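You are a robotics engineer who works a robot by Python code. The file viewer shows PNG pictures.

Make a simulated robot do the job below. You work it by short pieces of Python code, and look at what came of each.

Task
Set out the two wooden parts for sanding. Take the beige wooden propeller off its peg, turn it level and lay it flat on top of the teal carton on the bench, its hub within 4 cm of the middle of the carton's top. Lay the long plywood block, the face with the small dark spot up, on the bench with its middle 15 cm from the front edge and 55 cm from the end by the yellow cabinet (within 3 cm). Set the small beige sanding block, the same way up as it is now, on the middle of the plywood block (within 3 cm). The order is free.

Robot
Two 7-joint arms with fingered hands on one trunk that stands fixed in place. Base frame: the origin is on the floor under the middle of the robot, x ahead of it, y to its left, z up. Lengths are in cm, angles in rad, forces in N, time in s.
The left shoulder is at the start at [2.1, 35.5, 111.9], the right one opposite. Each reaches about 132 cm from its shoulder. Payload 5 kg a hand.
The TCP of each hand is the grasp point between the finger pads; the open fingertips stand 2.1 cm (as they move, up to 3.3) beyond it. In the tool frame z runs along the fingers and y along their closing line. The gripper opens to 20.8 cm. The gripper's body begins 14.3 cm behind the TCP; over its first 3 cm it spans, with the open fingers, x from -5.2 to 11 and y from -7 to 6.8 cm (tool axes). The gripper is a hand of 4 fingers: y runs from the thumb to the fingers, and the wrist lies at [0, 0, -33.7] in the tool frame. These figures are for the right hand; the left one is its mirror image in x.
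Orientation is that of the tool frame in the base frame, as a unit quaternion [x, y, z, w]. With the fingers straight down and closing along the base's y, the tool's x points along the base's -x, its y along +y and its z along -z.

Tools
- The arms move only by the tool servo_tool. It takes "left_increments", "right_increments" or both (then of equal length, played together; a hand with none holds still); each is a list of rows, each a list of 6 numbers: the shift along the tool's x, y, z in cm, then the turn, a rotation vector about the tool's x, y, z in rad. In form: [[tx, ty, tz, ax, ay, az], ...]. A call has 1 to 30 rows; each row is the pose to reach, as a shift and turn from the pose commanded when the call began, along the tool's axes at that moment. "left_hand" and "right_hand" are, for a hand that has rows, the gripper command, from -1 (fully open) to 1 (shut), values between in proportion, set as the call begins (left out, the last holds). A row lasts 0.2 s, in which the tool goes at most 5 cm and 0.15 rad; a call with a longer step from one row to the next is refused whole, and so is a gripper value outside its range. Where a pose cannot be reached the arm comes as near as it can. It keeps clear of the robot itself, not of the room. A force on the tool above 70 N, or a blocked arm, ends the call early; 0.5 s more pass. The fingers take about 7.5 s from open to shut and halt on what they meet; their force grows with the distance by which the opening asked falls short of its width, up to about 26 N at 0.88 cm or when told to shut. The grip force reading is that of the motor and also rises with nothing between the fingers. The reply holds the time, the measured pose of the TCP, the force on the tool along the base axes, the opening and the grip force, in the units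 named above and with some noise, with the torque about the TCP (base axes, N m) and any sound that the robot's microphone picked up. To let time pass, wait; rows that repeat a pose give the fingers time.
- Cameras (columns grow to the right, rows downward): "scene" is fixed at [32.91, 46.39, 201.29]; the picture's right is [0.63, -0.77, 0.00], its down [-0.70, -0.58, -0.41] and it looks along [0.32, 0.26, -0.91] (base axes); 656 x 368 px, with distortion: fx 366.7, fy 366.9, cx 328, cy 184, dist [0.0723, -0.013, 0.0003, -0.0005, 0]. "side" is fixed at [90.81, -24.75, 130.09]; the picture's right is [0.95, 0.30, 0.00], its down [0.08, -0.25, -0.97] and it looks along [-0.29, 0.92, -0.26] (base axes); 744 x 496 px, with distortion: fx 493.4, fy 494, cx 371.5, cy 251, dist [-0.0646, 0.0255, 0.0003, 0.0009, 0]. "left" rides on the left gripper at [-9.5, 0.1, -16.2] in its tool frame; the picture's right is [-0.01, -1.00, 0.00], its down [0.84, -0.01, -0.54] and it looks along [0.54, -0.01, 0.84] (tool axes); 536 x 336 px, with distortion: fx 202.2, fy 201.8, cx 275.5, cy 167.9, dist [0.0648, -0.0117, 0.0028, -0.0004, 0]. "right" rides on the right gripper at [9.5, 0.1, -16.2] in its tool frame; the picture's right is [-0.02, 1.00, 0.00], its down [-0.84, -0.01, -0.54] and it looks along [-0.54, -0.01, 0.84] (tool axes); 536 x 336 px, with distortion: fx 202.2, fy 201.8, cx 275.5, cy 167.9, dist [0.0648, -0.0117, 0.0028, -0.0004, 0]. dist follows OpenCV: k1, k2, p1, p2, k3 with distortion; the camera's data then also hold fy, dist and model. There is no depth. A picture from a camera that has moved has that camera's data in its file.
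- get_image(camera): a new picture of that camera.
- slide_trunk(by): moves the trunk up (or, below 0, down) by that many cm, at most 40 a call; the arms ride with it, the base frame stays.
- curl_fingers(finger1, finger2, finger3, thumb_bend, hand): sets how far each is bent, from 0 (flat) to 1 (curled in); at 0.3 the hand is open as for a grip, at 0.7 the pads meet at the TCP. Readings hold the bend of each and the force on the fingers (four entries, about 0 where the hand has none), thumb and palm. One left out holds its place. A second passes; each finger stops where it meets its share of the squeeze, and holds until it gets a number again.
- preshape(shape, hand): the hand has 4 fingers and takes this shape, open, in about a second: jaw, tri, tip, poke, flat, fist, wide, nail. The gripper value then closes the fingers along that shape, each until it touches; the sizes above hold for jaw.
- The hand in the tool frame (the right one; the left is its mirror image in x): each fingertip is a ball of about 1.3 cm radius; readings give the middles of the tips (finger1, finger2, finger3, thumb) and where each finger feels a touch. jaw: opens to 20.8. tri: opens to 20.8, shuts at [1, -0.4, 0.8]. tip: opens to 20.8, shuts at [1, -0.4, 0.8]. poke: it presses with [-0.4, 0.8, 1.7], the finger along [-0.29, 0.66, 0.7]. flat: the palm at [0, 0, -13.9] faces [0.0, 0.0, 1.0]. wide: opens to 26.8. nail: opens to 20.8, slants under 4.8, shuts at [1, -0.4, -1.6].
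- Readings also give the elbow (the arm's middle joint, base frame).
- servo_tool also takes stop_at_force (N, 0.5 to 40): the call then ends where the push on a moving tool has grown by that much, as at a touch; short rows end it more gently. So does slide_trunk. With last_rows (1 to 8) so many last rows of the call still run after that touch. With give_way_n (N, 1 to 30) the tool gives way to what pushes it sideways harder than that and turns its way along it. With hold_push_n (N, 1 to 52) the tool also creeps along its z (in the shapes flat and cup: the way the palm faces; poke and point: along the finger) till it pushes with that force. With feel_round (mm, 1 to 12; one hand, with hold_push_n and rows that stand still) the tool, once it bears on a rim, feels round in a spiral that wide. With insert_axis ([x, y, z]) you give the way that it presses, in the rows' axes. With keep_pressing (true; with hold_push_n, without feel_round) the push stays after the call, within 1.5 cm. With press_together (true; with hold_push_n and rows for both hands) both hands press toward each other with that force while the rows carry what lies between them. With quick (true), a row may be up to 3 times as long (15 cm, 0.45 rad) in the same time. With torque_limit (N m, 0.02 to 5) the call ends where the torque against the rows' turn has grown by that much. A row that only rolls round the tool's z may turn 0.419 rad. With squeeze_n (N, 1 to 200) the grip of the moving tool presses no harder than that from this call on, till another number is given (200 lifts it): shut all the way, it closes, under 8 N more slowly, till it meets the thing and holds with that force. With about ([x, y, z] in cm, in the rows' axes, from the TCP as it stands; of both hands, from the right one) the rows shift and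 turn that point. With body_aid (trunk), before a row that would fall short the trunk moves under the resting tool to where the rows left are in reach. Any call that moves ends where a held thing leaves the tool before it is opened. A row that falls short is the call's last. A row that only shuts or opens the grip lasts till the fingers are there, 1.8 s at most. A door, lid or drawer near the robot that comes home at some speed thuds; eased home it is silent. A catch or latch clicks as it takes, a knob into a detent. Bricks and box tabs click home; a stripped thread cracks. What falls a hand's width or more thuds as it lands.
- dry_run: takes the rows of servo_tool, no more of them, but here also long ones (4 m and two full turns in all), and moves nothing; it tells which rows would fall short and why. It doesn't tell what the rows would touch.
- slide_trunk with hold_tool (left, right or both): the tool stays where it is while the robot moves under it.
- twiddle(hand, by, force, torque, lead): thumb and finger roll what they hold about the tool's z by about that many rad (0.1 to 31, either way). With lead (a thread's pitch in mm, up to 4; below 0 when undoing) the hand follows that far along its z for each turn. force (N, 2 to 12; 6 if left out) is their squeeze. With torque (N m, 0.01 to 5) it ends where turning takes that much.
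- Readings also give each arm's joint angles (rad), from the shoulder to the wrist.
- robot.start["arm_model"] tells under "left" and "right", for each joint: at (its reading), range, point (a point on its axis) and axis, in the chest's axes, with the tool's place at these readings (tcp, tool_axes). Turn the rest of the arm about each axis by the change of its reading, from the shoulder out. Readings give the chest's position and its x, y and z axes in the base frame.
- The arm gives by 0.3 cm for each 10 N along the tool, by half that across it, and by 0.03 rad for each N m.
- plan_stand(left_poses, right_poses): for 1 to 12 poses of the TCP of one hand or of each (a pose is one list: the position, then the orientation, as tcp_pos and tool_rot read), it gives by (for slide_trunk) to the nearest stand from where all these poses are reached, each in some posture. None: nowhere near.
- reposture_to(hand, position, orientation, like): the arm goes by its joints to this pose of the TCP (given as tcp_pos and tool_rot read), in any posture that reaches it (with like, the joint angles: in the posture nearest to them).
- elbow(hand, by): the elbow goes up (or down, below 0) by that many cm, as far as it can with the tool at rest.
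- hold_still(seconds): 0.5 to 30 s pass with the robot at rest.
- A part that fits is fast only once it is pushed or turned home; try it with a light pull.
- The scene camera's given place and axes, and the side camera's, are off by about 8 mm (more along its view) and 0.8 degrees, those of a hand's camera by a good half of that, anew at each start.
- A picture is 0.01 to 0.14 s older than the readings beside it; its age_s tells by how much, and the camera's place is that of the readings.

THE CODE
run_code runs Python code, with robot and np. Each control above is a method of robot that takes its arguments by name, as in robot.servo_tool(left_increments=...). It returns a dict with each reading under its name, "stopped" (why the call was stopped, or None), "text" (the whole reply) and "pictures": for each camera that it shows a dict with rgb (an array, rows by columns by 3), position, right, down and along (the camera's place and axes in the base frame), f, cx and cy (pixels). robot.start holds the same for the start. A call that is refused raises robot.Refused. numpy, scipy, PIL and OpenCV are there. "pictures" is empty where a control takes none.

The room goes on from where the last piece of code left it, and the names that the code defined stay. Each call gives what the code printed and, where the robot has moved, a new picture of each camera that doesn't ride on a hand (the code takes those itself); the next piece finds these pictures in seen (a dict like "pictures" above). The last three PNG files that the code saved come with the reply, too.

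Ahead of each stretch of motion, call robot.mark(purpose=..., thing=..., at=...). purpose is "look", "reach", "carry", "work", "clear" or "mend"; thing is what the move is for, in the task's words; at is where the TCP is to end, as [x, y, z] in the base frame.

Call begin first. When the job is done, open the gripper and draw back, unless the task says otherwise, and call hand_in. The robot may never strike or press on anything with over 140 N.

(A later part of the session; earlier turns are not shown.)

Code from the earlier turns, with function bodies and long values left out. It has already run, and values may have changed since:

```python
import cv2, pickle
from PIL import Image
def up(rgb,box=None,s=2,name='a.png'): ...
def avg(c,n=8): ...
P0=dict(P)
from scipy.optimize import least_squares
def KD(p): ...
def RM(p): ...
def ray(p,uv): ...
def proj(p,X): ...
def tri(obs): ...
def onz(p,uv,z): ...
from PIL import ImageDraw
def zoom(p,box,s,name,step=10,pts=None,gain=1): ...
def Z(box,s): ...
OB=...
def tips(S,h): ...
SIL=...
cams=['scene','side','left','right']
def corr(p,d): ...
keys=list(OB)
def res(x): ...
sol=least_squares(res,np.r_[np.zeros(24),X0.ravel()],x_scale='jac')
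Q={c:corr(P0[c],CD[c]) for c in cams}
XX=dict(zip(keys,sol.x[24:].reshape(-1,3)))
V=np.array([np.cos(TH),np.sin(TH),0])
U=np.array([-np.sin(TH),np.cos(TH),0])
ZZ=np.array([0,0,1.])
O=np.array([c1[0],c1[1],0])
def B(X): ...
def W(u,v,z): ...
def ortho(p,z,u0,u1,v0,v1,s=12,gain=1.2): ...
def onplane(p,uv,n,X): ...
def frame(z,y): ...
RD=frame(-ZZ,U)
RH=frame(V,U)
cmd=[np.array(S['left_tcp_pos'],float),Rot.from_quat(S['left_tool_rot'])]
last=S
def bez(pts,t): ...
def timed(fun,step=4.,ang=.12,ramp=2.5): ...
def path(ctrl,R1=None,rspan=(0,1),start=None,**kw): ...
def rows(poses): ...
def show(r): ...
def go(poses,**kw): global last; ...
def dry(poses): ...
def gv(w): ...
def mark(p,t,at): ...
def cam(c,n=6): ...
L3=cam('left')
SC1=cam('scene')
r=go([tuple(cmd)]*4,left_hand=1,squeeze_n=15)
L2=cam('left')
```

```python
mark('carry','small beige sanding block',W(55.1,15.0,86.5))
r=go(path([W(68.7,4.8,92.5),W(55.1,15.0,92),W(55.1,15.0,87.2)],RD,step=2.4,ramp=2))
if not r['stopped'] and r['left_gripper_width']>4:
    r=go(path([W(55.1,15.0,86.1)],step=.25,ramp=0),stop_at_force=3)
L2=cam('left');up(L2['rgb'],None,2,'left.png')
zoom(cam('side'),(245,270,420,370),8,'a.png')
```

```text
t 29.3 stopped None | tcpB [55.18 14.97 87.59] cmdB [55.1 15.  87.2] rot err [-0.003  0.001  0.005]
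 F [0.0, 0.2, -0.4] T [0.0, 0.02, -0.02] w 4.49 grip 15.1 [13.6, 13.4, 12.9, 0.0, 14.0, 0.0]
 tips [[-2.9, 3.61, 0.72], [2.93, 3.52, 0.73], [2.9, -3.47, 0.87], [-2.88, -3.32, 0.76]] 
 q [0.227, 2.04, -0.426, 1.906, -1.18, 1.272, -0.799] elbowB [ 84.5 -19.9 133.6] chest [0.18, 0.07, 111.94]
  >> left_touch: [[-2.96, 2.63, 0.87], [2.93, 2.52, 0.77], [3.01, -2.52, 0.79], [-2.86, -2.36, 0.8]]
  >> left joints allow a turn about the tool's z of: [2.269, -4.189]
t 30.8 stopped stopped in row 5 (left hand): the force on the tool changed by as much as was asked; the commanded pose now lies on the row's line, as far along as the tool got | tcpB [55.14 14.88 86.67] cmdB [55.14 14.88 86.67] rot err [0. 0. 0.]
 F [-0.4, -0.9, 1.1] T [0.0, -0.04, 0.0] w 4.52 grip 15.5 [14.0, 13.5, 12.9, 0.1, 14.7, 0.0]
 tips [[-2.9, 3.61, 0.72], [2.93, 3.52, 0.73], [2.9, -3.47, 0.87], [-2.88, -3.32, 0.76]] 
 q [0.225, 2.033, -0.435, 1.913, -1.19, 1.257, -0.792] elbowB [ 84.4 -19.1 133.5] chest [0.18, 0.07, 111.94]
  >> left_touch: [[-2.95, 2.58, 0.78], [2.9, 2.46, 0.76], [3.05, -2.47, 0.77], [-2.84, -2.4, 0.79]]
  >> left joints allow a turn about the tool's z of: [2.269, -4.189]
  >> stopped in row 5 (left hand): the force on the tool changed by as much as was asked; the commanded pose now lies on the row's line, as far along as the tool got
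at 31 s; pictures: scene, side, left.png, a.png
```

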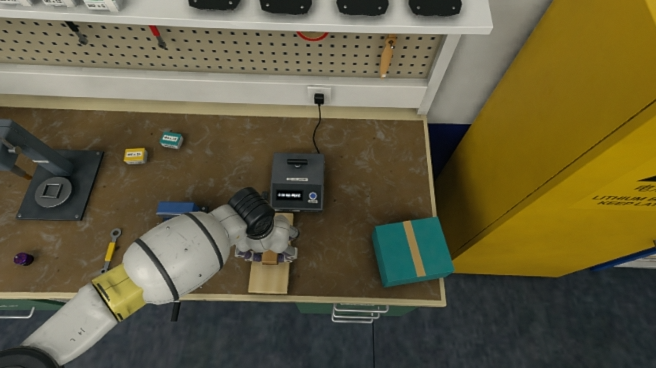

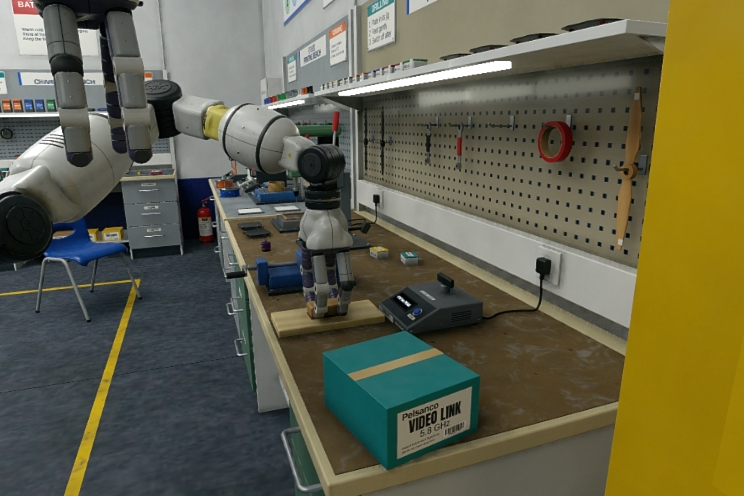

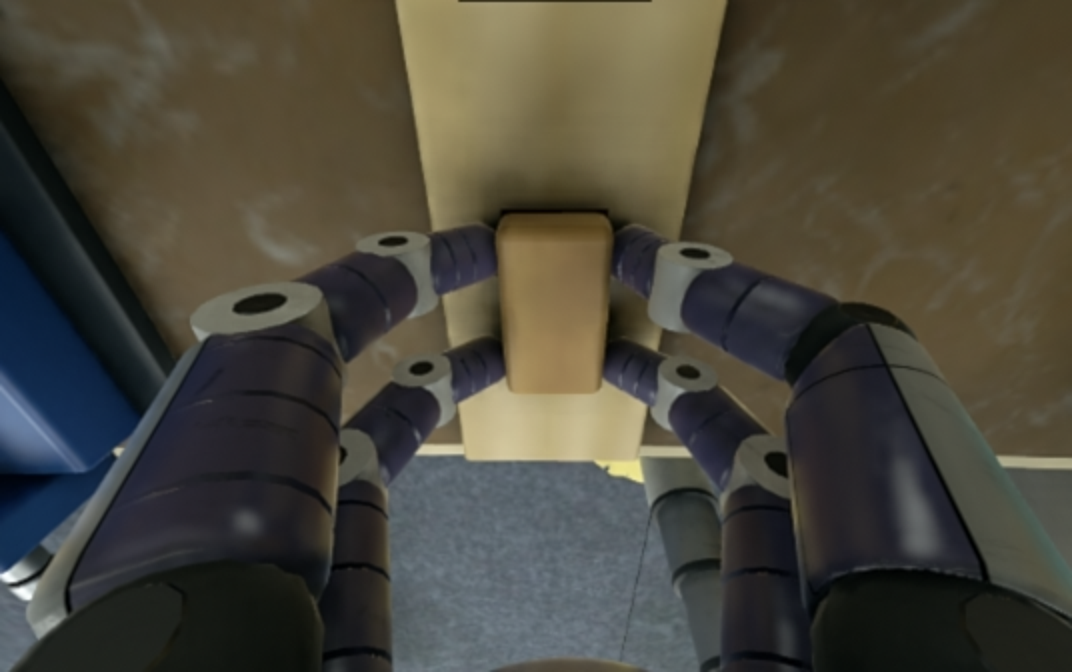

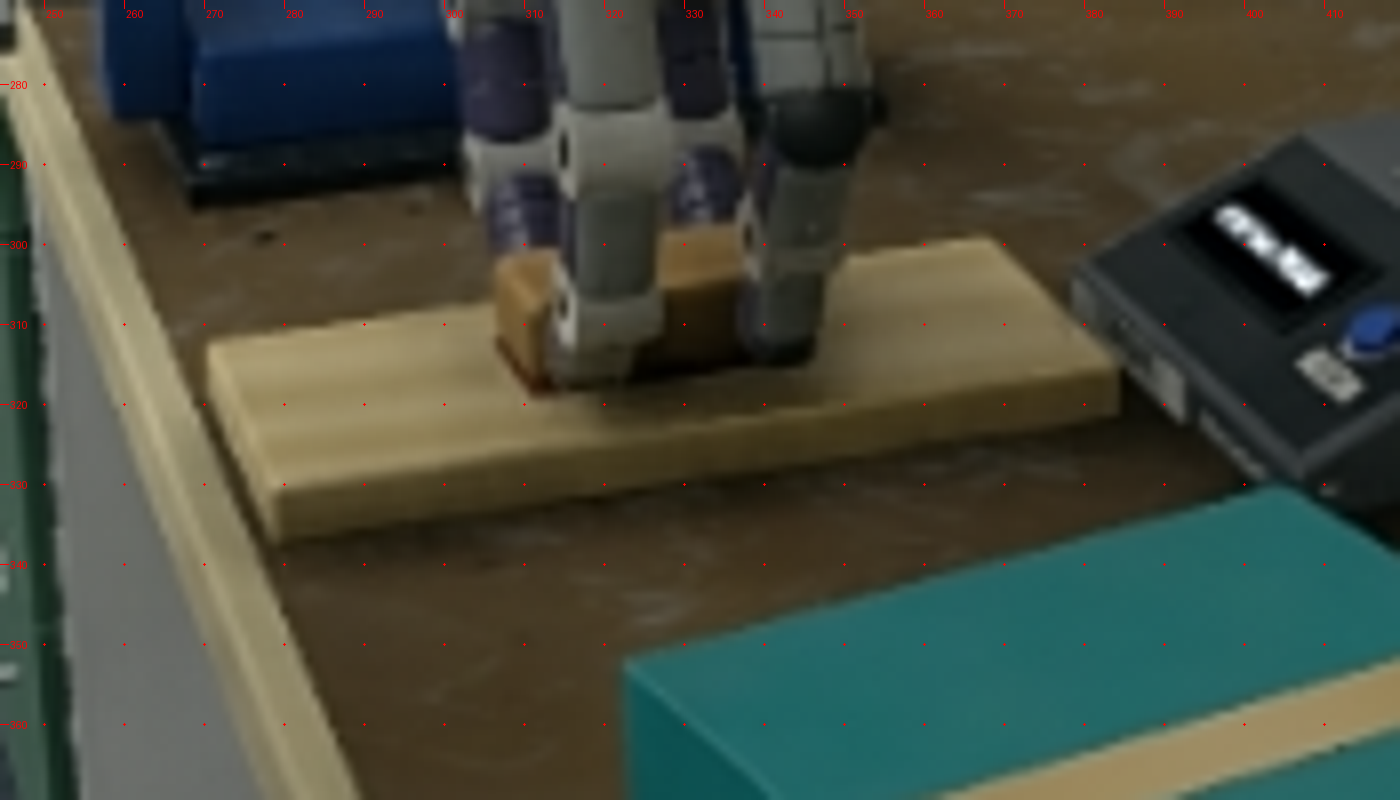

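```python
mark('clear','small beige sanding block',W(55.1,14.9,90.5))
r=go([(W(55.14,14.88,86.67),cmd[1])]*3+[(W(55.14,14.88,z),cmd[1]) for z in (87.1,88.4,90.5)],left_hand=gv(6.8))
pl=path([W(55.1,17,96),W(42,36,102),W(20.2,50,119.5),W(20.2,59,119.5)],RH,rspan=(0.02,.92),step=4.2,ang=.12)
for p,R in pl: print(B(p).round(1),B(p+R.apply([0,0,-33.7])).round(1),B(p+R.apply([-12,0,-17])).round(1))
dry(pl)
```

```text
t 33.1 stopped None | tcpB [54.99 14.82 90.55] cmdB [55.14 14.88 90.5 ] rot err [ 0.003 -0.001 -0.   ]
 F [-0.9, 0.3, -0.7] T [-0.01, 0.01, 0.0] w 6.77 grip 0.0 [0.0, 0.0, 0.0, 0.0, 0.1, 0.1]
 tips [[-2.92, 4.66, 0.76], [2.93, 4.69, 0.79], [2.9, -4.7, 0.84], [-2.86, -4.62, 0.79]] 
 q [0.25, 2.061, -0.405, 1.899, -1.15, 1.309, -0.808] elbowB [ 84.6 -20.5 134.8] chest [0.18, 0.07, 111.94]
  >> left joints allow a turn about the tool's z of: [2.269, -4.189]
[55.  15.3 91.3] [ 55.1  14.4 124.9] [ 55.   26.8 108.6]
[54.7 16.1 92.3] [ 54.7  12.6 125.8] [ 54.6  26.3 110.4]
[53.6 18.  93.8] [ 53.6  10.7 126.7] [ 53.5  26.  113. ]
[51.9 20.4 95.6] [ 51.9   9.3 127.4] [ 51.8  26.1 115.6]
[49.7 23.2 97.5] [ 49.7   8.6 127.9] [ 49.7  26.7 118. ]
[47.4 25.9 99.3] [ 47.4   8.4 128.1] [ 47.4  27.4 120. ]
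[ 45.   28.7 101.1] [ 45.1   8.6 128.1] [ 45.   28.2 121.9]
[ 42.6  31.3 102.8] [ 42.6   9.  128. ] [ 42.6  29.  123.5]
[ 40.1  34.  104.6] [ 40.2   9.6 127.9] [ 40.1  29.9 125.1]
[ 37.6  36.6 106.4] [ 37.7  10.3 127.6] [ 37.6  30.9 126.5]
[ 35.1  39.2 108.3] [ 35.2  11.3 127.2] [ 35.1  31.8 127.7]
[ 32.6  41.8 110.1] [ 32.7  12.4 126.6] [ 32.6  32.8 128.9]
[ 30.1  44.4 111.9] [ 30.2  13.7 125.9] [ 30.1  33.9 129.9]
[ 27.7  47.  113.8] [ 27.7  15.2 125. ] [ 27.7  34.9 130.7]
[ 25.3  49.7 115.6] [ 25.3  17.  123.7] [ 25.3  36.1 131.3]
[ 23.   52.5 117.3] [ 23.   19.2 121.9] [ 23.   37.3 131.5]
[ 21.2  55.4 118.7] [ 21.2  21.7 119.4] [ 21.2  38.7 131.1]
[ 20.4  57.7 119.4] [ 20.4  24.  119.4] [ 20.4  40.7 131.4]
[ 20.2  59.  119.5] [ 20.2  25.3 119.5] [ 20.2  42.  131.5]
19 every row is in reach
left fingertips at the last pose, as now bent (base frame): [[100.2, 83.0, 122.1], [100.2, 83.0, 116.3], [105.9, 75.6, 116.3], [105.9, 75.6, 122.1]]
at 33 s; pictures: scene, side
```

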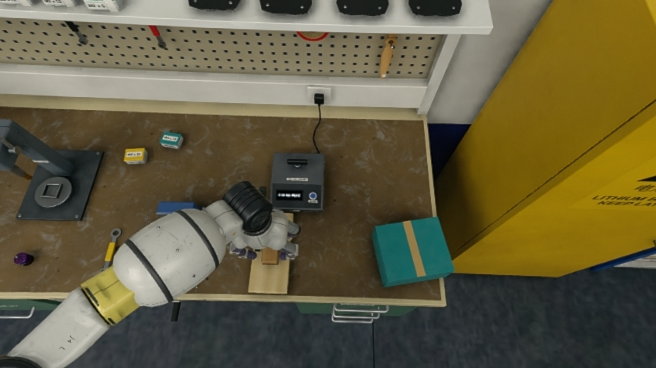

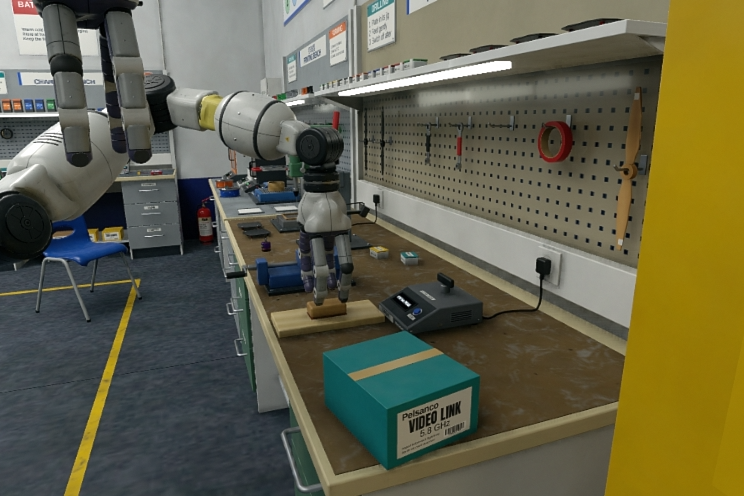

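```python
mark('reach','beige wooden propeller',W(20.2,68.6,119.5))
r=go(pl,left_hand=gv(5.0)); rA=r
LA=cam('left',10);SA=cam('side',10);CA=cam('scene',10)
up(LA['rgb'],None,2,'left.png')
zoom(LA,(235,70,320,180),10,'a.png',pts=[XX['hole'],XX['pegtip']],gain=1.2)
zoom(SA,(540,120,660,220),10,'b.png',pts=tips(r,'left'),gain=1.6)
```

```text
t 37.5 stopped None | tcpB [ 20.14  59.18 119.26] cmdB [ 20.2  59.  119.5] rot err [-0.006  0.008  0.001]
 F [-0.5, 1.4, 1.4] T [0.02, 0.04, -0.04] w 5.05 grip 0.0 [0.1, 0.0, 0.0, 0.1, 0.0, 0.0]
 tips [[-2.85, 3.83, 0.77], [2.84, 3.76, 0.8], [2.91, -3.78, 0.85], [-2.88, -3.77, 0.86]] 
 q [-0.791, 2.447, 0.407, 1.48, -2.749, 0.998, 0.529] elbowB [ 53.2  -2.7 137.5] chest [0.17, 0.07, 111.94]
  >> left joints allow a turn about the tool's z of: [3.665, -2.618]
at 38 s; pictures: scene, side, left.png, a.png, b.png
```

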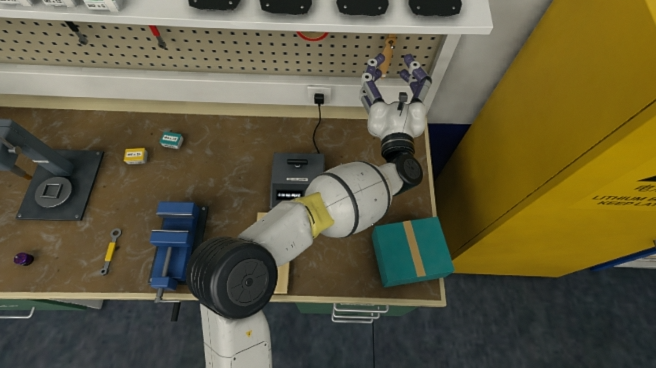

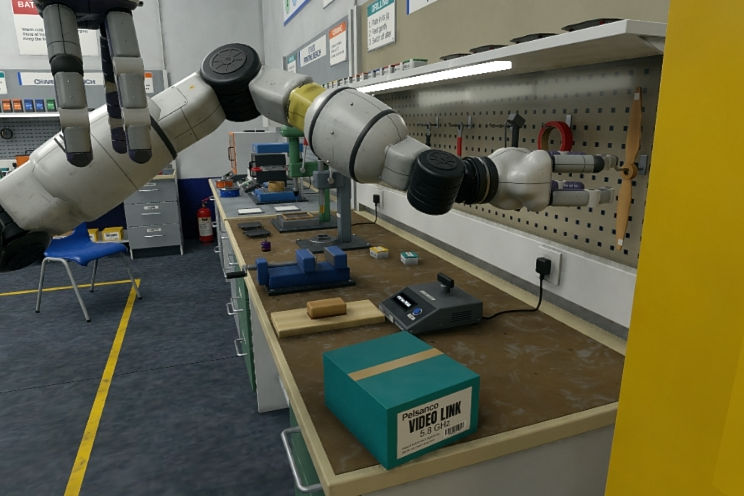

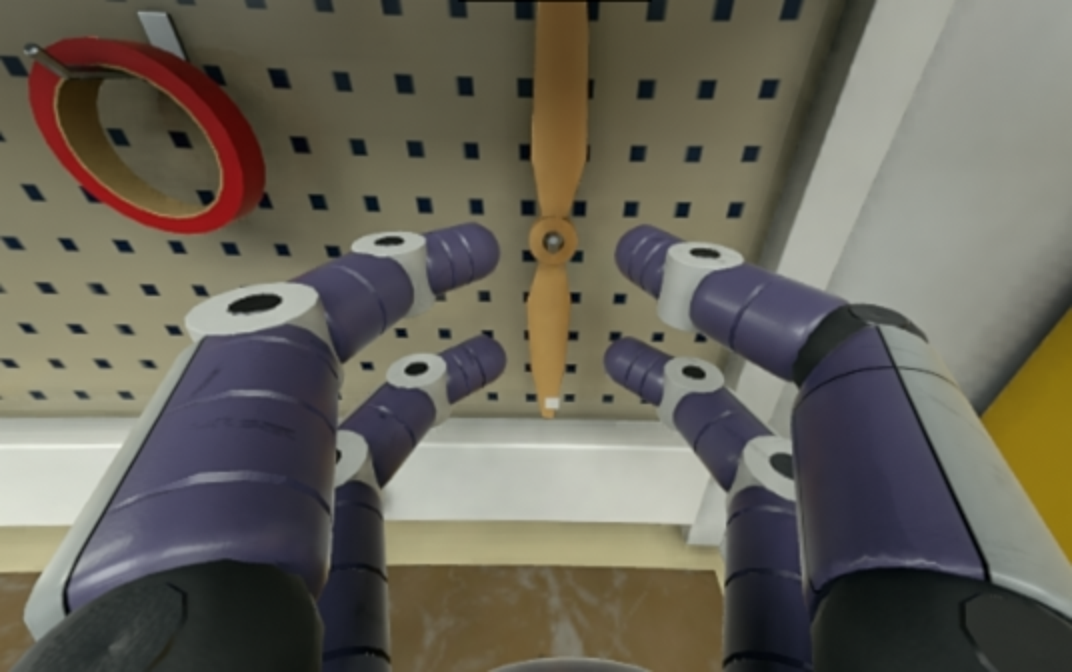

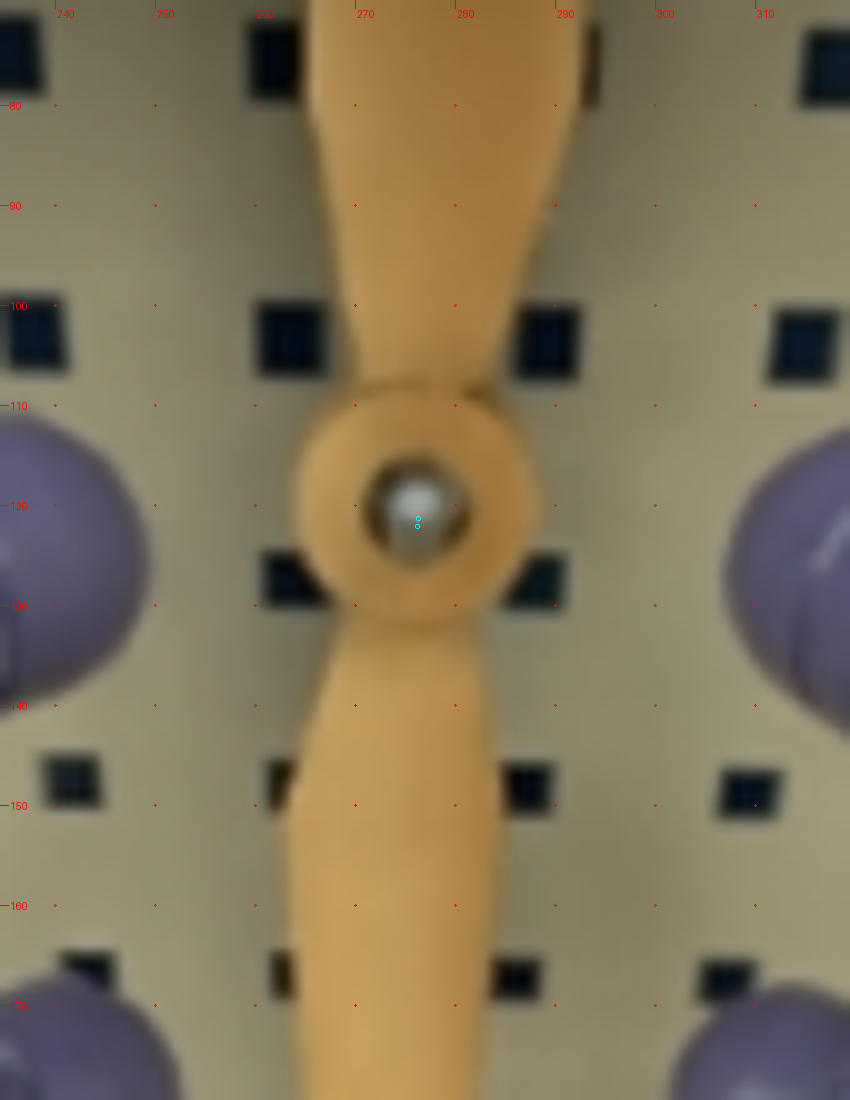

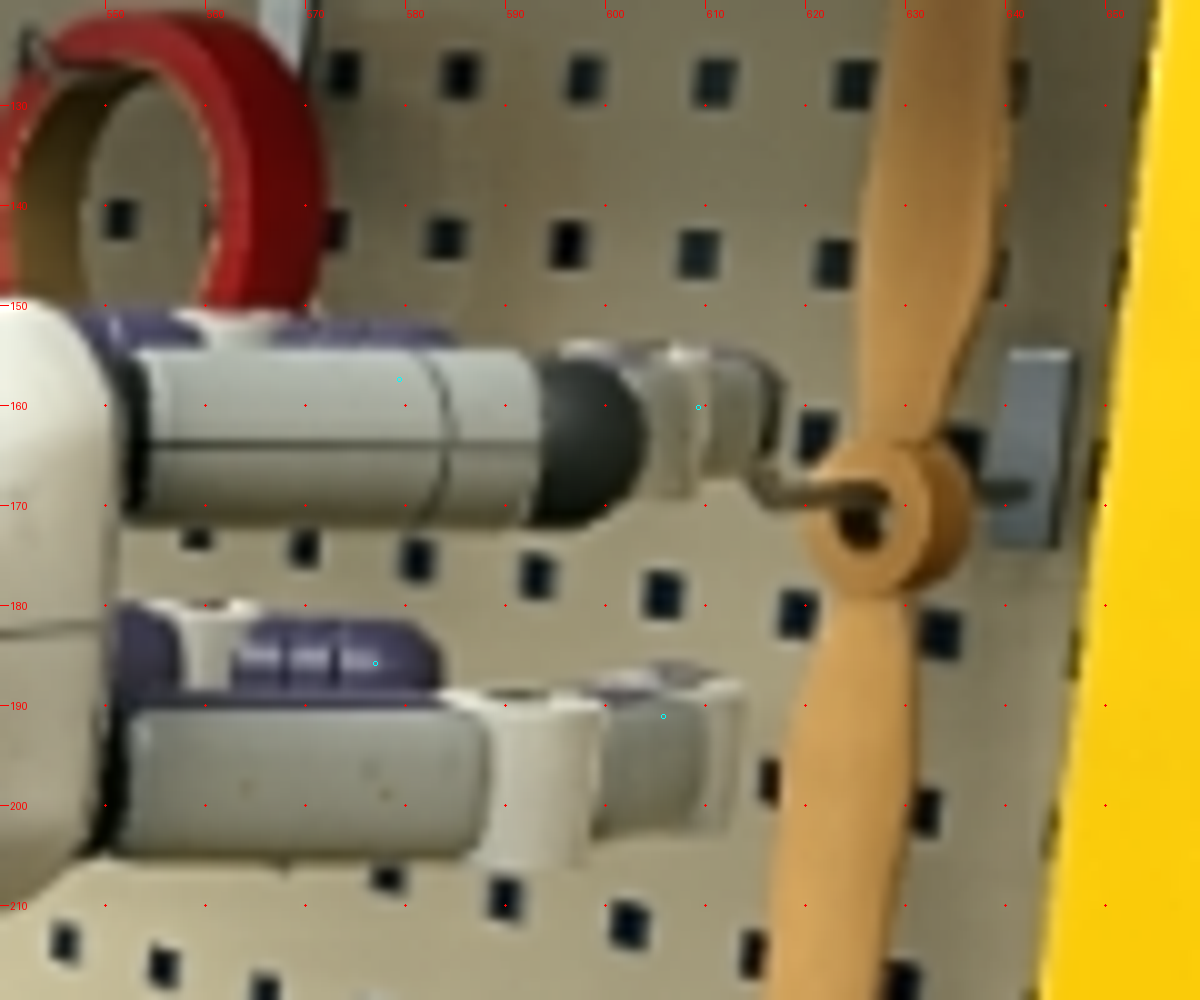

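```python
from scipy import ndimage as ndi
def holes(p,amin,amax):
    g=np.asarray(p['rgb'],float)[...,0]; bg=ndi.median_filter(g,21); d=(bg-g)/np.maximum(bg,1)
    lab,n=ndi.label(d>.35); out=[]
    rgb=np.asarray(p['rgb'],float)
    for i,sl in enumerate(ndi.find_objects(lab)):
        m=lab==i+1; a=m.sum()
        if not amin<=a<=amax: continue
        m2=ndi.binary_dilation(m,iterations=1); ring=ndi.binary_dilation(m,iterations=3)&~ndi.binary_dilation(m,iterations=2)
        c=rgb[ring]
        if c[:,0].std()/c[:,0].mean()>.13 or (c[:,0]/np.maximum(c[:,1],1)).max()>1.22: continue
        w=np.clip(d,0,1)*m2; cy,cx=ndi.center_of_mass(w); out.append((cx,cy))
    return np.array(out)
la=Z((235,70),10); sa=Z((540,120),10)
h0,e=tri([(LA,la(291,338)),(SA,sa(815,436))]); print(B(h0),e)
hb=B(h0)
HO={}
for nm,p,a0,a1 in [('LA',LA,8,130),('side',Q['side'],5,40),('scene',Q['scene'],3,25),('right',Q['right'],3,20)]:
    hs=holes(p,a0,a1); L=[]
    for uv in hs:
        b=B(onplane(p,uv,V,h0)); i,j=(b[0]-hb[0])/3.8,(b[2]-hb[2])/3.8
        if 3<b[0]<60 and 100<b[2]<137: L.append((i,j,uv))
    HO[nm]=L
    a=np.array([(i,j,i-round(i),j-round(j)) for i,j,_ in L]); print(nm,len(L)); print(a[::max(1,len(a)//12)].round(2).tolist())
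```

```text
[ 21.941  69.29  121.266] [array([-0.6,  3.4]), array([ 0.9, -2. ])]
LA 61
[[4.29, 2.58, 0.29, -0.42], [-3.49, 2.64, -0.49, -0.36], [-1.76, 1.79, 0.24, -0.21], [2.57, 0.97, -0.43, -0.03], [-3.48, 0.95, -0.48, -0.05], [0.85, 0.11, -0.15, 0.11], [7.76, -0.72, -0.24, 0.28], [3.44, -0.73, 0.44, 0.27], [6.04, -1.56, 0.04, 0.44], [7.77, -2.43, -0.23, -0.43], [9.5, -3.26, 0.5, -0.26], [-3.5, -3.34, 0.5, -0.34], [-1.73, -4.12, 0.27, -0.12]]
side 79
[[2.9, 2.68, -0.1, -0.32], [8.59, 2.67, -0.41, -0.33], [2.89, 1.73, -0.11, -0.27], [2.89, 0.81, -0.11, -0.19], [2.89, -0.14, -0.11, -0.14], [6.68, -1.08, -0.32, -0.08], [0.98, -1.07, -0.02, -0.07], [4.78, -2.0, -0.22, -0.0], [0.98, -2.0, -0.02, 0.0], [3.84, -2.95, -0.16, 0.05], [0.97, -2.95, -0.03, 0.05], [2.88, -3.87, -0.12, 0.13], [4.78, -4.8, -0.22, 0.2], [-0.93, -4.79, 0.07, 0.21]]
scene 60
[[9.75, -0.19, -0.25, -0.19], [1.18, -0.2, 0.18, -0.2], [8.8, -1.12, -0.2, -0.12], [2.12, -1.12, 0.12, -0.12], [9.76, -2.06, -0.24, -0.06], [4.99, -2.06, -0.01, -0.06], [-1.7, -2.08, 0.3, -0.08], [7.84, -3.01, -0.16, -0.01], [3.08, -3.0, 0.08, -0.0], [-3.6, -3.02, 0.4, -0.02], [5.94, -3.92, -0.06, 0.08], [1.18, -3.94, 0.18, 0.06]]
right 19
[[-3.92, -4.72, 0.08, 0.28], [-2.95, -4.73, 0.05, 0.27], [-1.99, -4.72, 0.01, 0.28], [-1.02, -4.72, -0.02, 0.28], [-0.05, -4.72, -0.05, 0.28], [0.91, -4.72, -0.09, 0.28], [1.86, -4.72, -0.14, 0.28], [2.82, -4.7, -0.18, 0.3], [3.79, -4.69, -0.21, 0.31], [4.76, -4.69, -0.24, 0.31], [5.72, -4.7, -0.28, 0.3], [6.67, -4.7, -0.33, 0.3], [7.64, -4.69, -0.36, 0.31], [8.6, -4.68, -0.4, 0.32], [-3.93, -3.79, 0.07, 0.21], [9.56, -4.67, -0.44, 0.33], [-2.95, -3.78, 0.05, 0.22], [-1.99, -3.79, 0.01, 0.21], [8.58, -3.79, -0.42, 0.21]]
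at 38 s; pictures: none, as the robot has not moved
```

```python
h0=onplane(LA,la(291,338),V,W(0,73.5,0));hb=B(h0);print(hb)
PP=dict(LA=LA,side=Q['side'],scene=Q['scene'],right=Q['right'])
HI={}
for nm,p in PP.items():
    L=[]
    for _,_,uv in HO[nm]:
        b=B(onplane(p,uv,V,h0)); i,j=(b[0]-hb[0])/3.8,(b[2]-hb[2])/3.8; L.append((i,j,*uv))
    a=np.array(L); fr=a[:,:2]-np.round(a[:,:2]); md=np.median(fr,0); ok=np.abs(fr-md).max(1)<.06
    print(nm,md*3.8,fr[ok].std(0)*3.8,ok.sum()); a[:,:2]=np.round(a[:,:2]); HI[nm]=a[ok]
LAraw=avg('left',10)
OB['hole']['LA']=la(417,508); OB['pegtip']['LA']=la(417,503); OB['wm']['LA']=(552/2-.5,403/2-.5)
OB['hole']['side']=(625.8,171.2); OB['pegtip']['side']=(614.3,165.5)
TA=tips(rA,'left')
SIL2=SIL+[('side',TA[1],sa(443,665)),('side',TA[3],sa(700,349)),('side',TA[2],sa(665,660))]
def res2(x):
    D={c:x[6*i:6*i+6] for i,c in enumerate(cams)}; Qq={c:corr(P0[c],D[c]) for c in cams}
    r=list(res(x[:-11])); g=x[-11:-6]; dl=x[-6:]
    Qq['LA']=corr(corr(LAraw,D['left']),dl); r+=list(dl/np.array([.04]*3+[.001]*3))
    X=dict(zip(keys,x[24:-11].reshape(-1,3)))
    for k in ['hole','pegtip','wm']: r+=list((proj(Qq['LA'],X[k])[0]-OB[k]['LA'])/.4)
    Ug=U*np.cos(g[4])+V*np.sin(g[4])
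    for nm,a in HI.items():
        r+=list(((proj(Qq[nm],g[:3]+g[3]*(a[:,:1]*Ug+a[:,1:2]*ZZ))-a[:,2:])/.35).ravel())
    r.append((X['dot1'][2]-82.0)/.07)
    return np.array(r)
sol2=least_squares(res2,np.r_[sol.x,h0,3.8,0,np.zeros(6)],x_scale='jac')
print(2*sol2.cost,len(sol2.fun)-len(sol2.x))
CD={c:sol2.x[6*i:6*i+6] for i,c in enumerate(cams)}; Q={c:corr(P0[c],CD[c]) for c in cams}
for c in cams: print(c,CD[c])
XX=dict(zip(keys,sol2.x[24:-11].reshape(-1,3)))
for k in keys: print(k,B(XX[k]).round(2))
print('board',B(sol2.x[-11:-8]),sol2.x[-8:])
LA=corr(LAraw,CD['left'])
def orthoV(p,v,u0,u1,z0,z1,s=30,gain=1.2):
    us=np.arange(u1,u0,-1/s);zs=np.arange(z1,z0,-1/s)
    uu,zz=np.meshgrid(us,zs);X=O+uu[...,None]*U+v*V+zz[...,None]*ZZ
    uv=proj(p,X.reshape(-1,3)).reshape(*uu.shape,2).astype(np.float32)
    im=cv2.remap(np.asarray(p['rgb'],np.float32),uv[...,0],uv[...,1],cv2.INTER_CUBIC)
    im=Image.fromarray(np.clip(im*gain,0,255).astype(np.uint8));d=ImageDraw.Draw(im)
    for u in range(int(np.ceil(u0)),int(u1)+1):
        d.text(((u1-u)*s+2,0),str(u),fill='red')
        for z in range(int(np.ceil(z0)),int(z1)+1):
            x,y=(u1-u)*s,(z1-z)*s; d.line([x-1,y,x+1,y],fill='red');d.line([x,y-1,x,y+1],fill='red'); d.text((0,y),str(z),fill='red')
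    return im
def orthoU(p,u,v0,v1,z0,z1,s=30,gain=1.6):
    vs=np.arange(v0,v1,1/s);zs=np.arange(z1,z0,-1/s)
    vv,zz=np.meshgrid(vs,zs);X=O+u*U+vv[...,None]*V+zz[...,None]*ZZ
    uv=proj(p,X.reshape(-1,3)).reshape(*vv.shape,2).astype(np.float32)
    im=cv2.remap(np.asarray(p['rgb'],np.float32),uv[...,0],uv[...,1],cv2.INTER_CUBIC)
    im=Image.fromarray(np.clip(im*gain,0,255).astype(np.uint8));d=ImageDraw.Draw(im)
    for v in range(int(np.ceil(v0)),int(v1)+1):
        d.text(((v-v0)*s+2,0),str(v),fill='red')
        for z in range(int(np.ceil(z0)),int(z1)+1):
            x,y=(v-v0)*s,(z1-z)*s; d.line([x-2,y,x+2,y],fill='red');d.line([x,y-2,x,y+2],fill='red'); d.text((0,y),str(z),fill='red')
    return im
def hcat(ims,name):
    o=Image.new('RGB',(sum(i.width for i in ims),max(i.height for i in ims)));x=0
    for i in ims:o.paste(i,(x,0));x+=i.width
    o.save(name)
vh=B(XX['hole'])
hcat([orthoV(p,vh[1]+.65,16,24.5,108,131,45,g) for p,g in [(LA,1.2),(Q['side'],1.7),(Q['scene'],1.4)]],'a.png')
orthoU(Q['side'],vh[0],63,75,116,124,100).save('b.png')
```

```text
[ 22.118  73.5   120.55 ]
LA [0.042 0.062] [0.067 0.12 ] 40
side [ 0.014 -0.13 ] [0.047 0.109] 53
scene [-0.038 -0.112] [0.038 0.113] 59
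right [-0.072  0.128] [0.045 0.091] 19
366.253681790016 474
scene [-0.17  -1.118  1.048  0.003 -0.011 -0.   ]
side [-0.177  0.435 -0.039  0.001  0.001 -0.01 ]
left [-0.153 -0.029 -0.069  0.002  0.     0.004]
right [-0.055 -0.333 -0.384 -0.     0.001  0.002]
cBL [22.57 21.33 91.82]
cBR [ 3.04 25.2  91.85]
cFR [-0.37  8.57 91.88]
cFL [19.26  4.74 91.86]
tBL [14.01 23.08 91.85]
tBR [11.56 23.58 91.87]
tFL [10.63  6.38 91.86]
tFR [ 8.22  6.84 91.88]
cFLb [19.12  4.64 81.95]
matFR [ 1.49  1.47 81.81]
matBR [ 1.7  67.74 81.85]
pBL [50.91 27.16 83.59]
pBR [38.94 27.33 83.38]
pFL [50.61  1.42 83.64]
pFR [38.82  1.47 83.57]
dot1 [34.9  33.53 81.89]
dot2 [32.83 51.03 81.85]
dot3 [20.66 59.37 81.84]
dot4 [14.8  45.73 81.85]
dot5 [75.72 11.47 81.85]
dot6 [74.71  5.95 81.85]
btn [42.45 33.24 86.38]
wm [ 20.1   69.27 104.82]
pegtip [ 20.27  65.58 120.75]
hole [ 20.26  68.82 119.51]
board [ 22.16   73.396 120.432] [ 3.788 -0.002 -0.017  0.004 -0.013  0.    -0.001  0.001]
at 38 s; pictures: a.png, b.png
```

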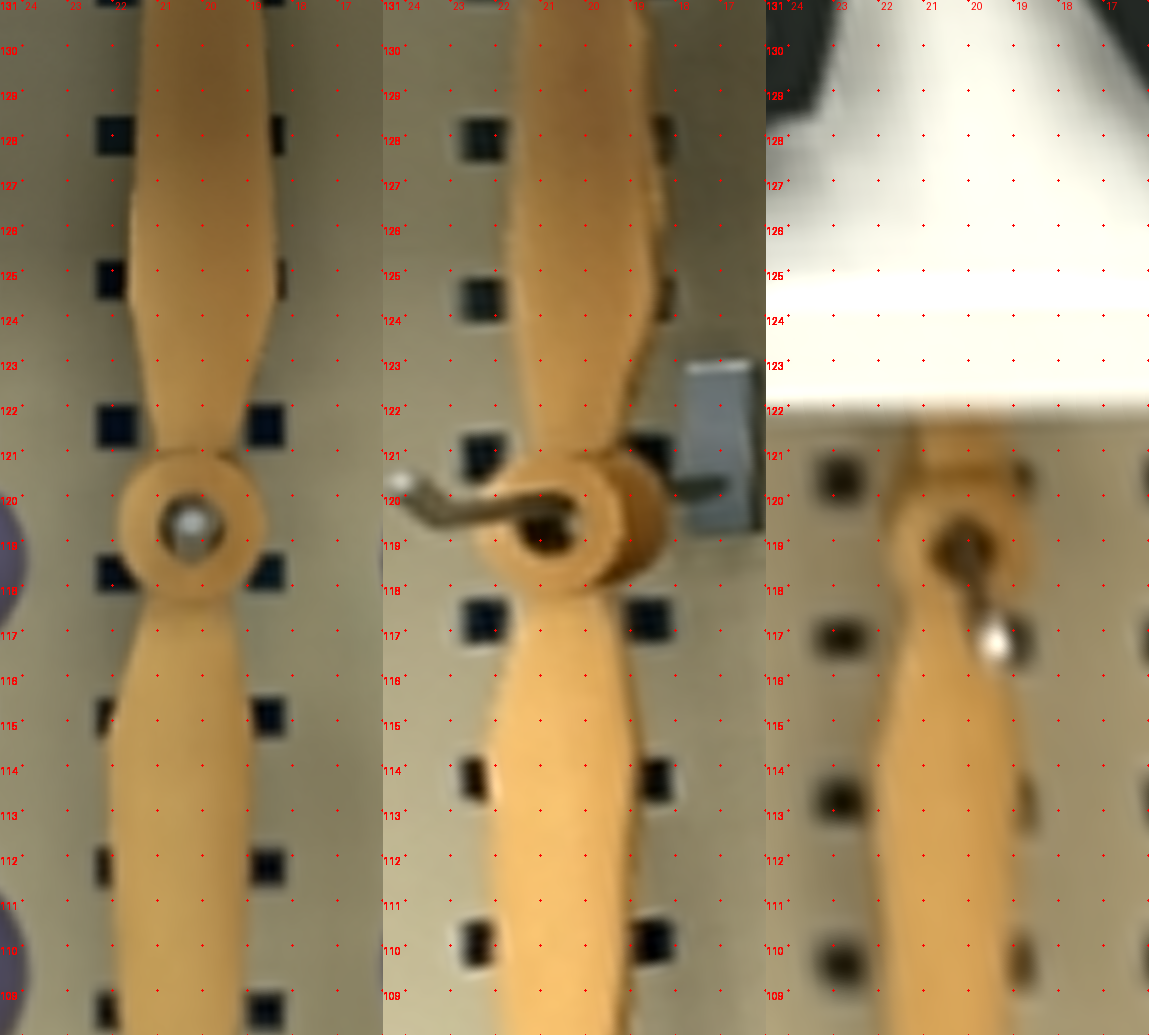

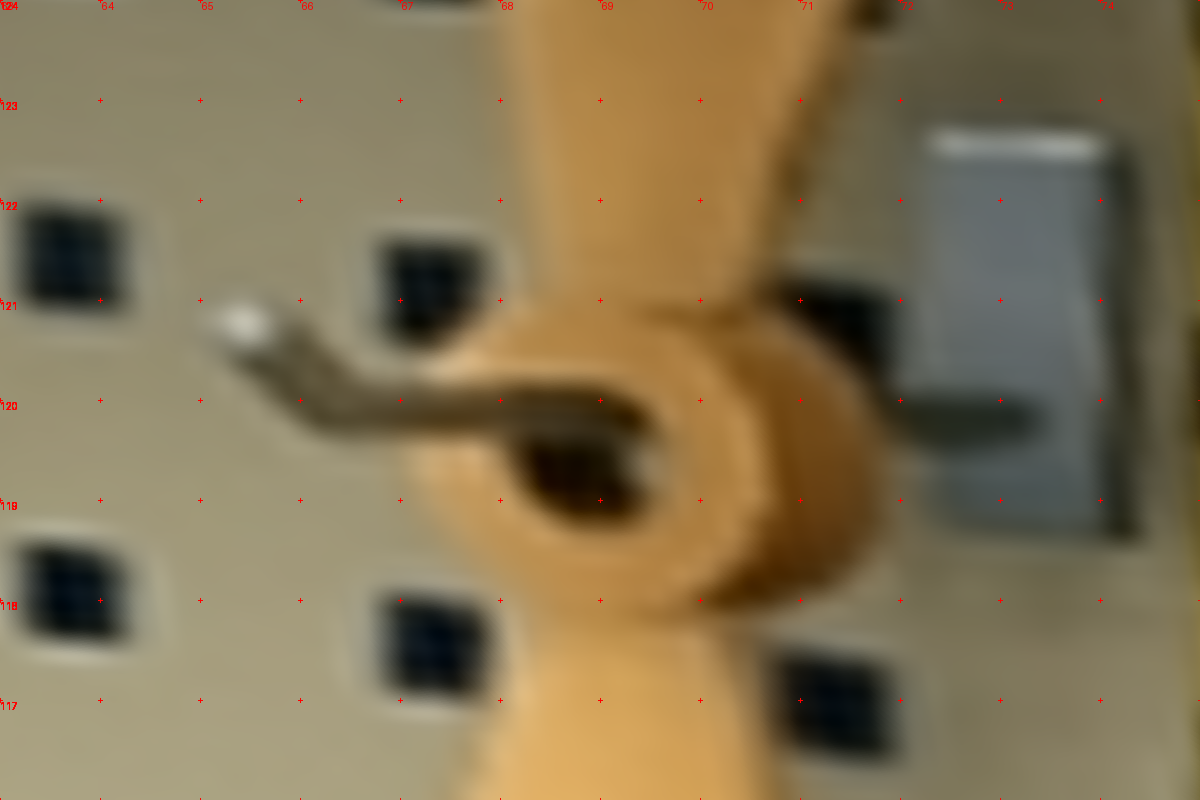

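```python
G=W(20.26,68.4,119.55)
mark('reach','beige wooden propeller',G)
r=go(path([G],step=1.6,ramp=2.5),left_hand=gv(4.0)); rB=r
print(B(tips(r,'left')))
LB=cam('left',10);SB=cam('side',10);CB=cam('scene',10)
zoom(LB,(215,90,340,215),8,'a.png',pts=[XX['hole'],XX['pegtip']]+list(tips(r,'left')),gain=1.2)
zoom(SB,(570,130,665,210),12,'b.png',pts=tips(r,'left'),gain=1.6)
zoom(CB,(360,25,425,85),14,'c.png',pts=tips(r,'left'),gain=1.4)
```

```text
t 39.6 stopped None | tcpB [ 20.38  68.54 119.15] cmdB [ 20.26  68.4  119.55] rot err [-0.005  0.005  0.002]
 F [-0.2, -0.7, -0.5] T [0.02, -0.04, 0.02] w 4.04 grip 0.1 [0.0, 0.1, 0.1, 0.1, 0.1, 0.0]
 tips [[-2.91, 3.22, 0.89], [2.9, 3.3, 0.92], [2.89, -3.28, 0.78], [-2.94, -3.29, 0.76]] 
 q [-0.944, 2.505, 0.431, 1.155, -2.714, 0.798, 0.51] elbowB [ 48.4  -0.3 133.5] chest [0.19, 0.07, 111.94]
  >> left joints allow a turn about the tool's z of: [3.491, -2.793]
[[ 23.596  69.432 122.061]
 [ 23.687  69.43  116.251]
 [ 17.106  69.324 116.25 ]
 [ 17.086  69.335 122.08 ]]
at 40 s; pictures: scene, side, a.png, b.png, c.png
```

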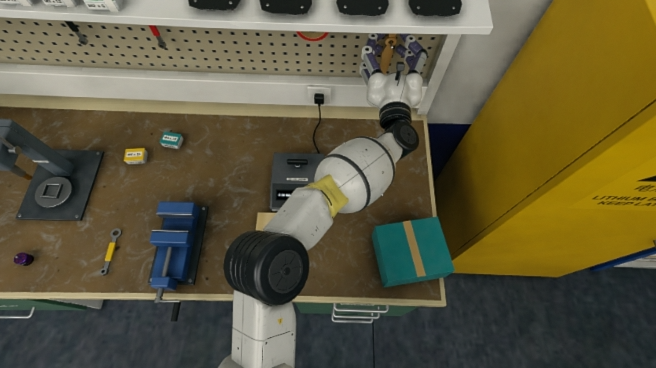

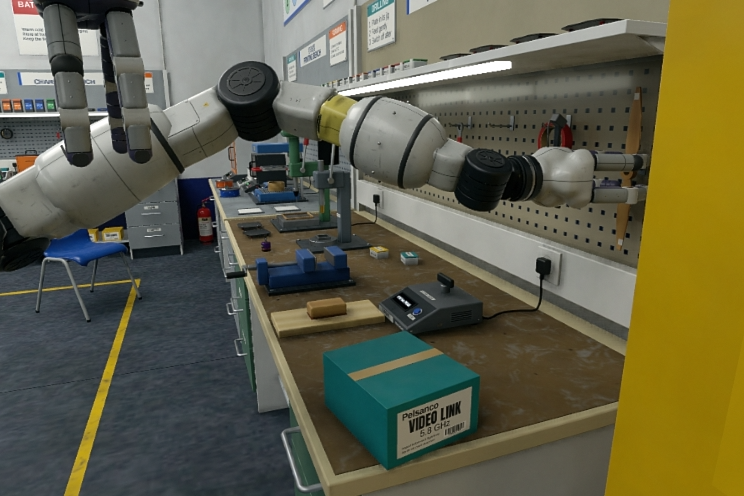

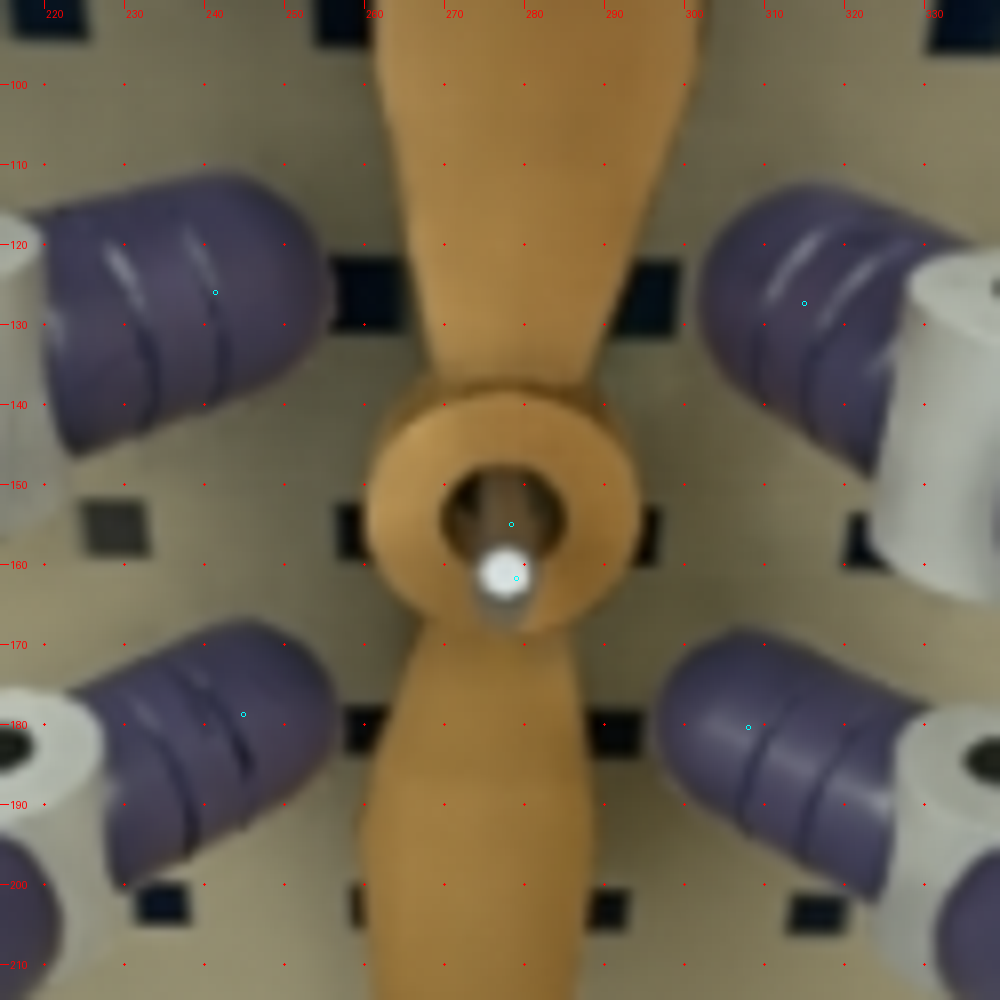

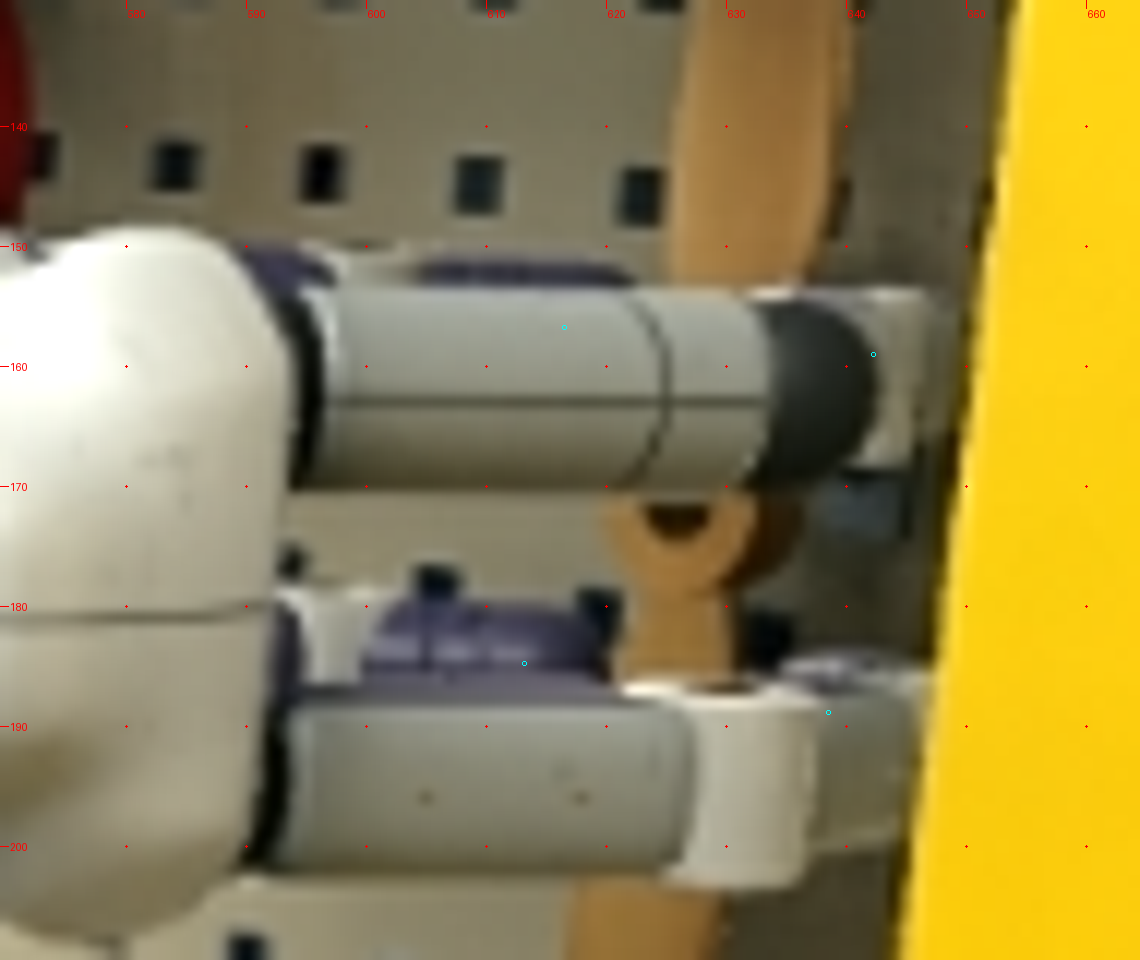

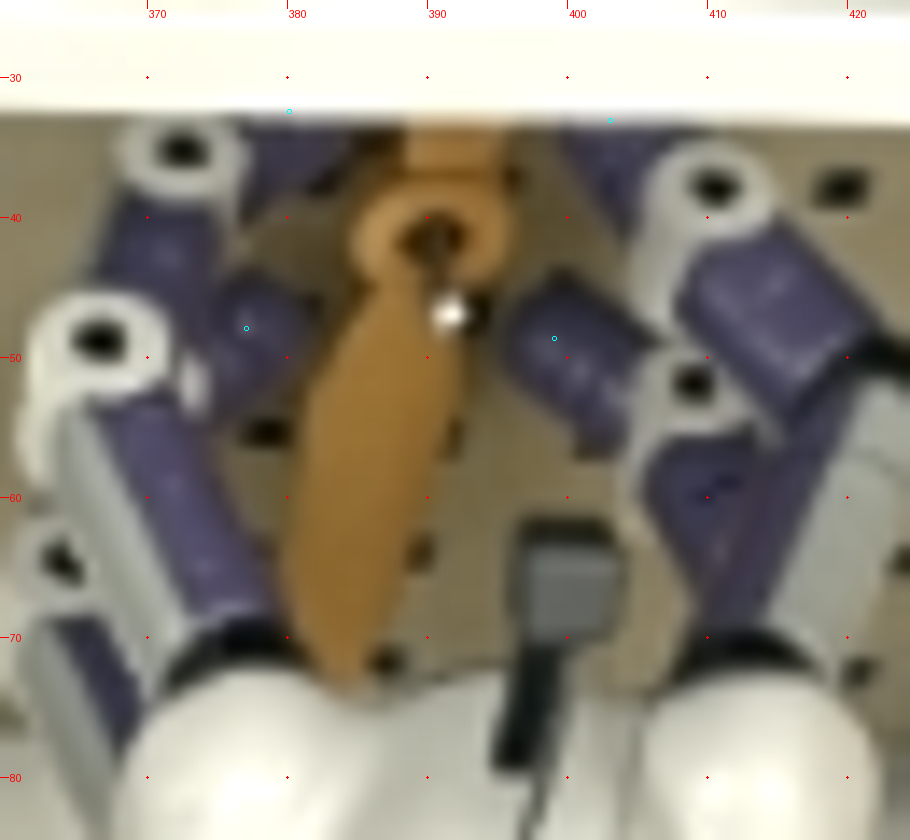

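```python
G2=W(20.26,68.35,119.9)
r=go([(G2,RH)]*4,left_hand=1,squeeze_n=10); rC=r
print(B(tips(r,'left')))
def look(tag=''):
    global LB,SB,CB
    LB=cam('left',8);SB=cam('side',8);CB=cam('scene',6)
    zoom(LB,(215,90,340,215),8,'a.png',pts=[XX['hole'],XX['pegtip']]+list(tips(last,'left')),gain=1.2)
    zoom(SB,(560,80,680,260),6,'b.png',pts=tips(last,'left'),gain=1.6)
look()
```

```text
t 40.8 stopped None | tcpB [ 20.24  68.67 119.52] cmdB [ 20.26  68.35 119.9 ] rot err [-0.002  0.007  0.002]
 F [-0.5, -0.9, -0.7] T [0.01, 0.03, 0.02] w 2.17 grip 10.1 [6.6, 6.7, 7.0, 0.0, 6.3, 0.0]
 tips [[-2.93, 2.14, 0.8], [2.9, 2.18, 0.93], [2.86, -2.26, 0.84], [-2.87, -2.5, 0.9]] 
 q [-0.941, 2.506, 0.431, 1.154, -2.709, 0.794, 0.504] elbowB [ 48.   -0.5 133.6] chest [0.18, 0.07, 111.94]
  >> left_mean force: [-0.1, 0.05, -0.08]
  >> left_touch: [[-3.1, 0.98, 0.84], [3.25, 1.15, 0.79], [3.21, -1.36, 0.84], [-3.29, -1.41, 0.81]]
  >> right_mean force: [-0.09, 0.22, 0.01]
  >> left joints allow a turn about the tool's z of: [3.491, -2.793]
[[ 22.373  69.49  122.449]
 [ 22.426  69.581 116.619]
 [ 17.986  69.5   116.649]
 [ 17.733  69.599 122.378]]
at 41 s; pictures: scene, side, a.png, b.png
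```

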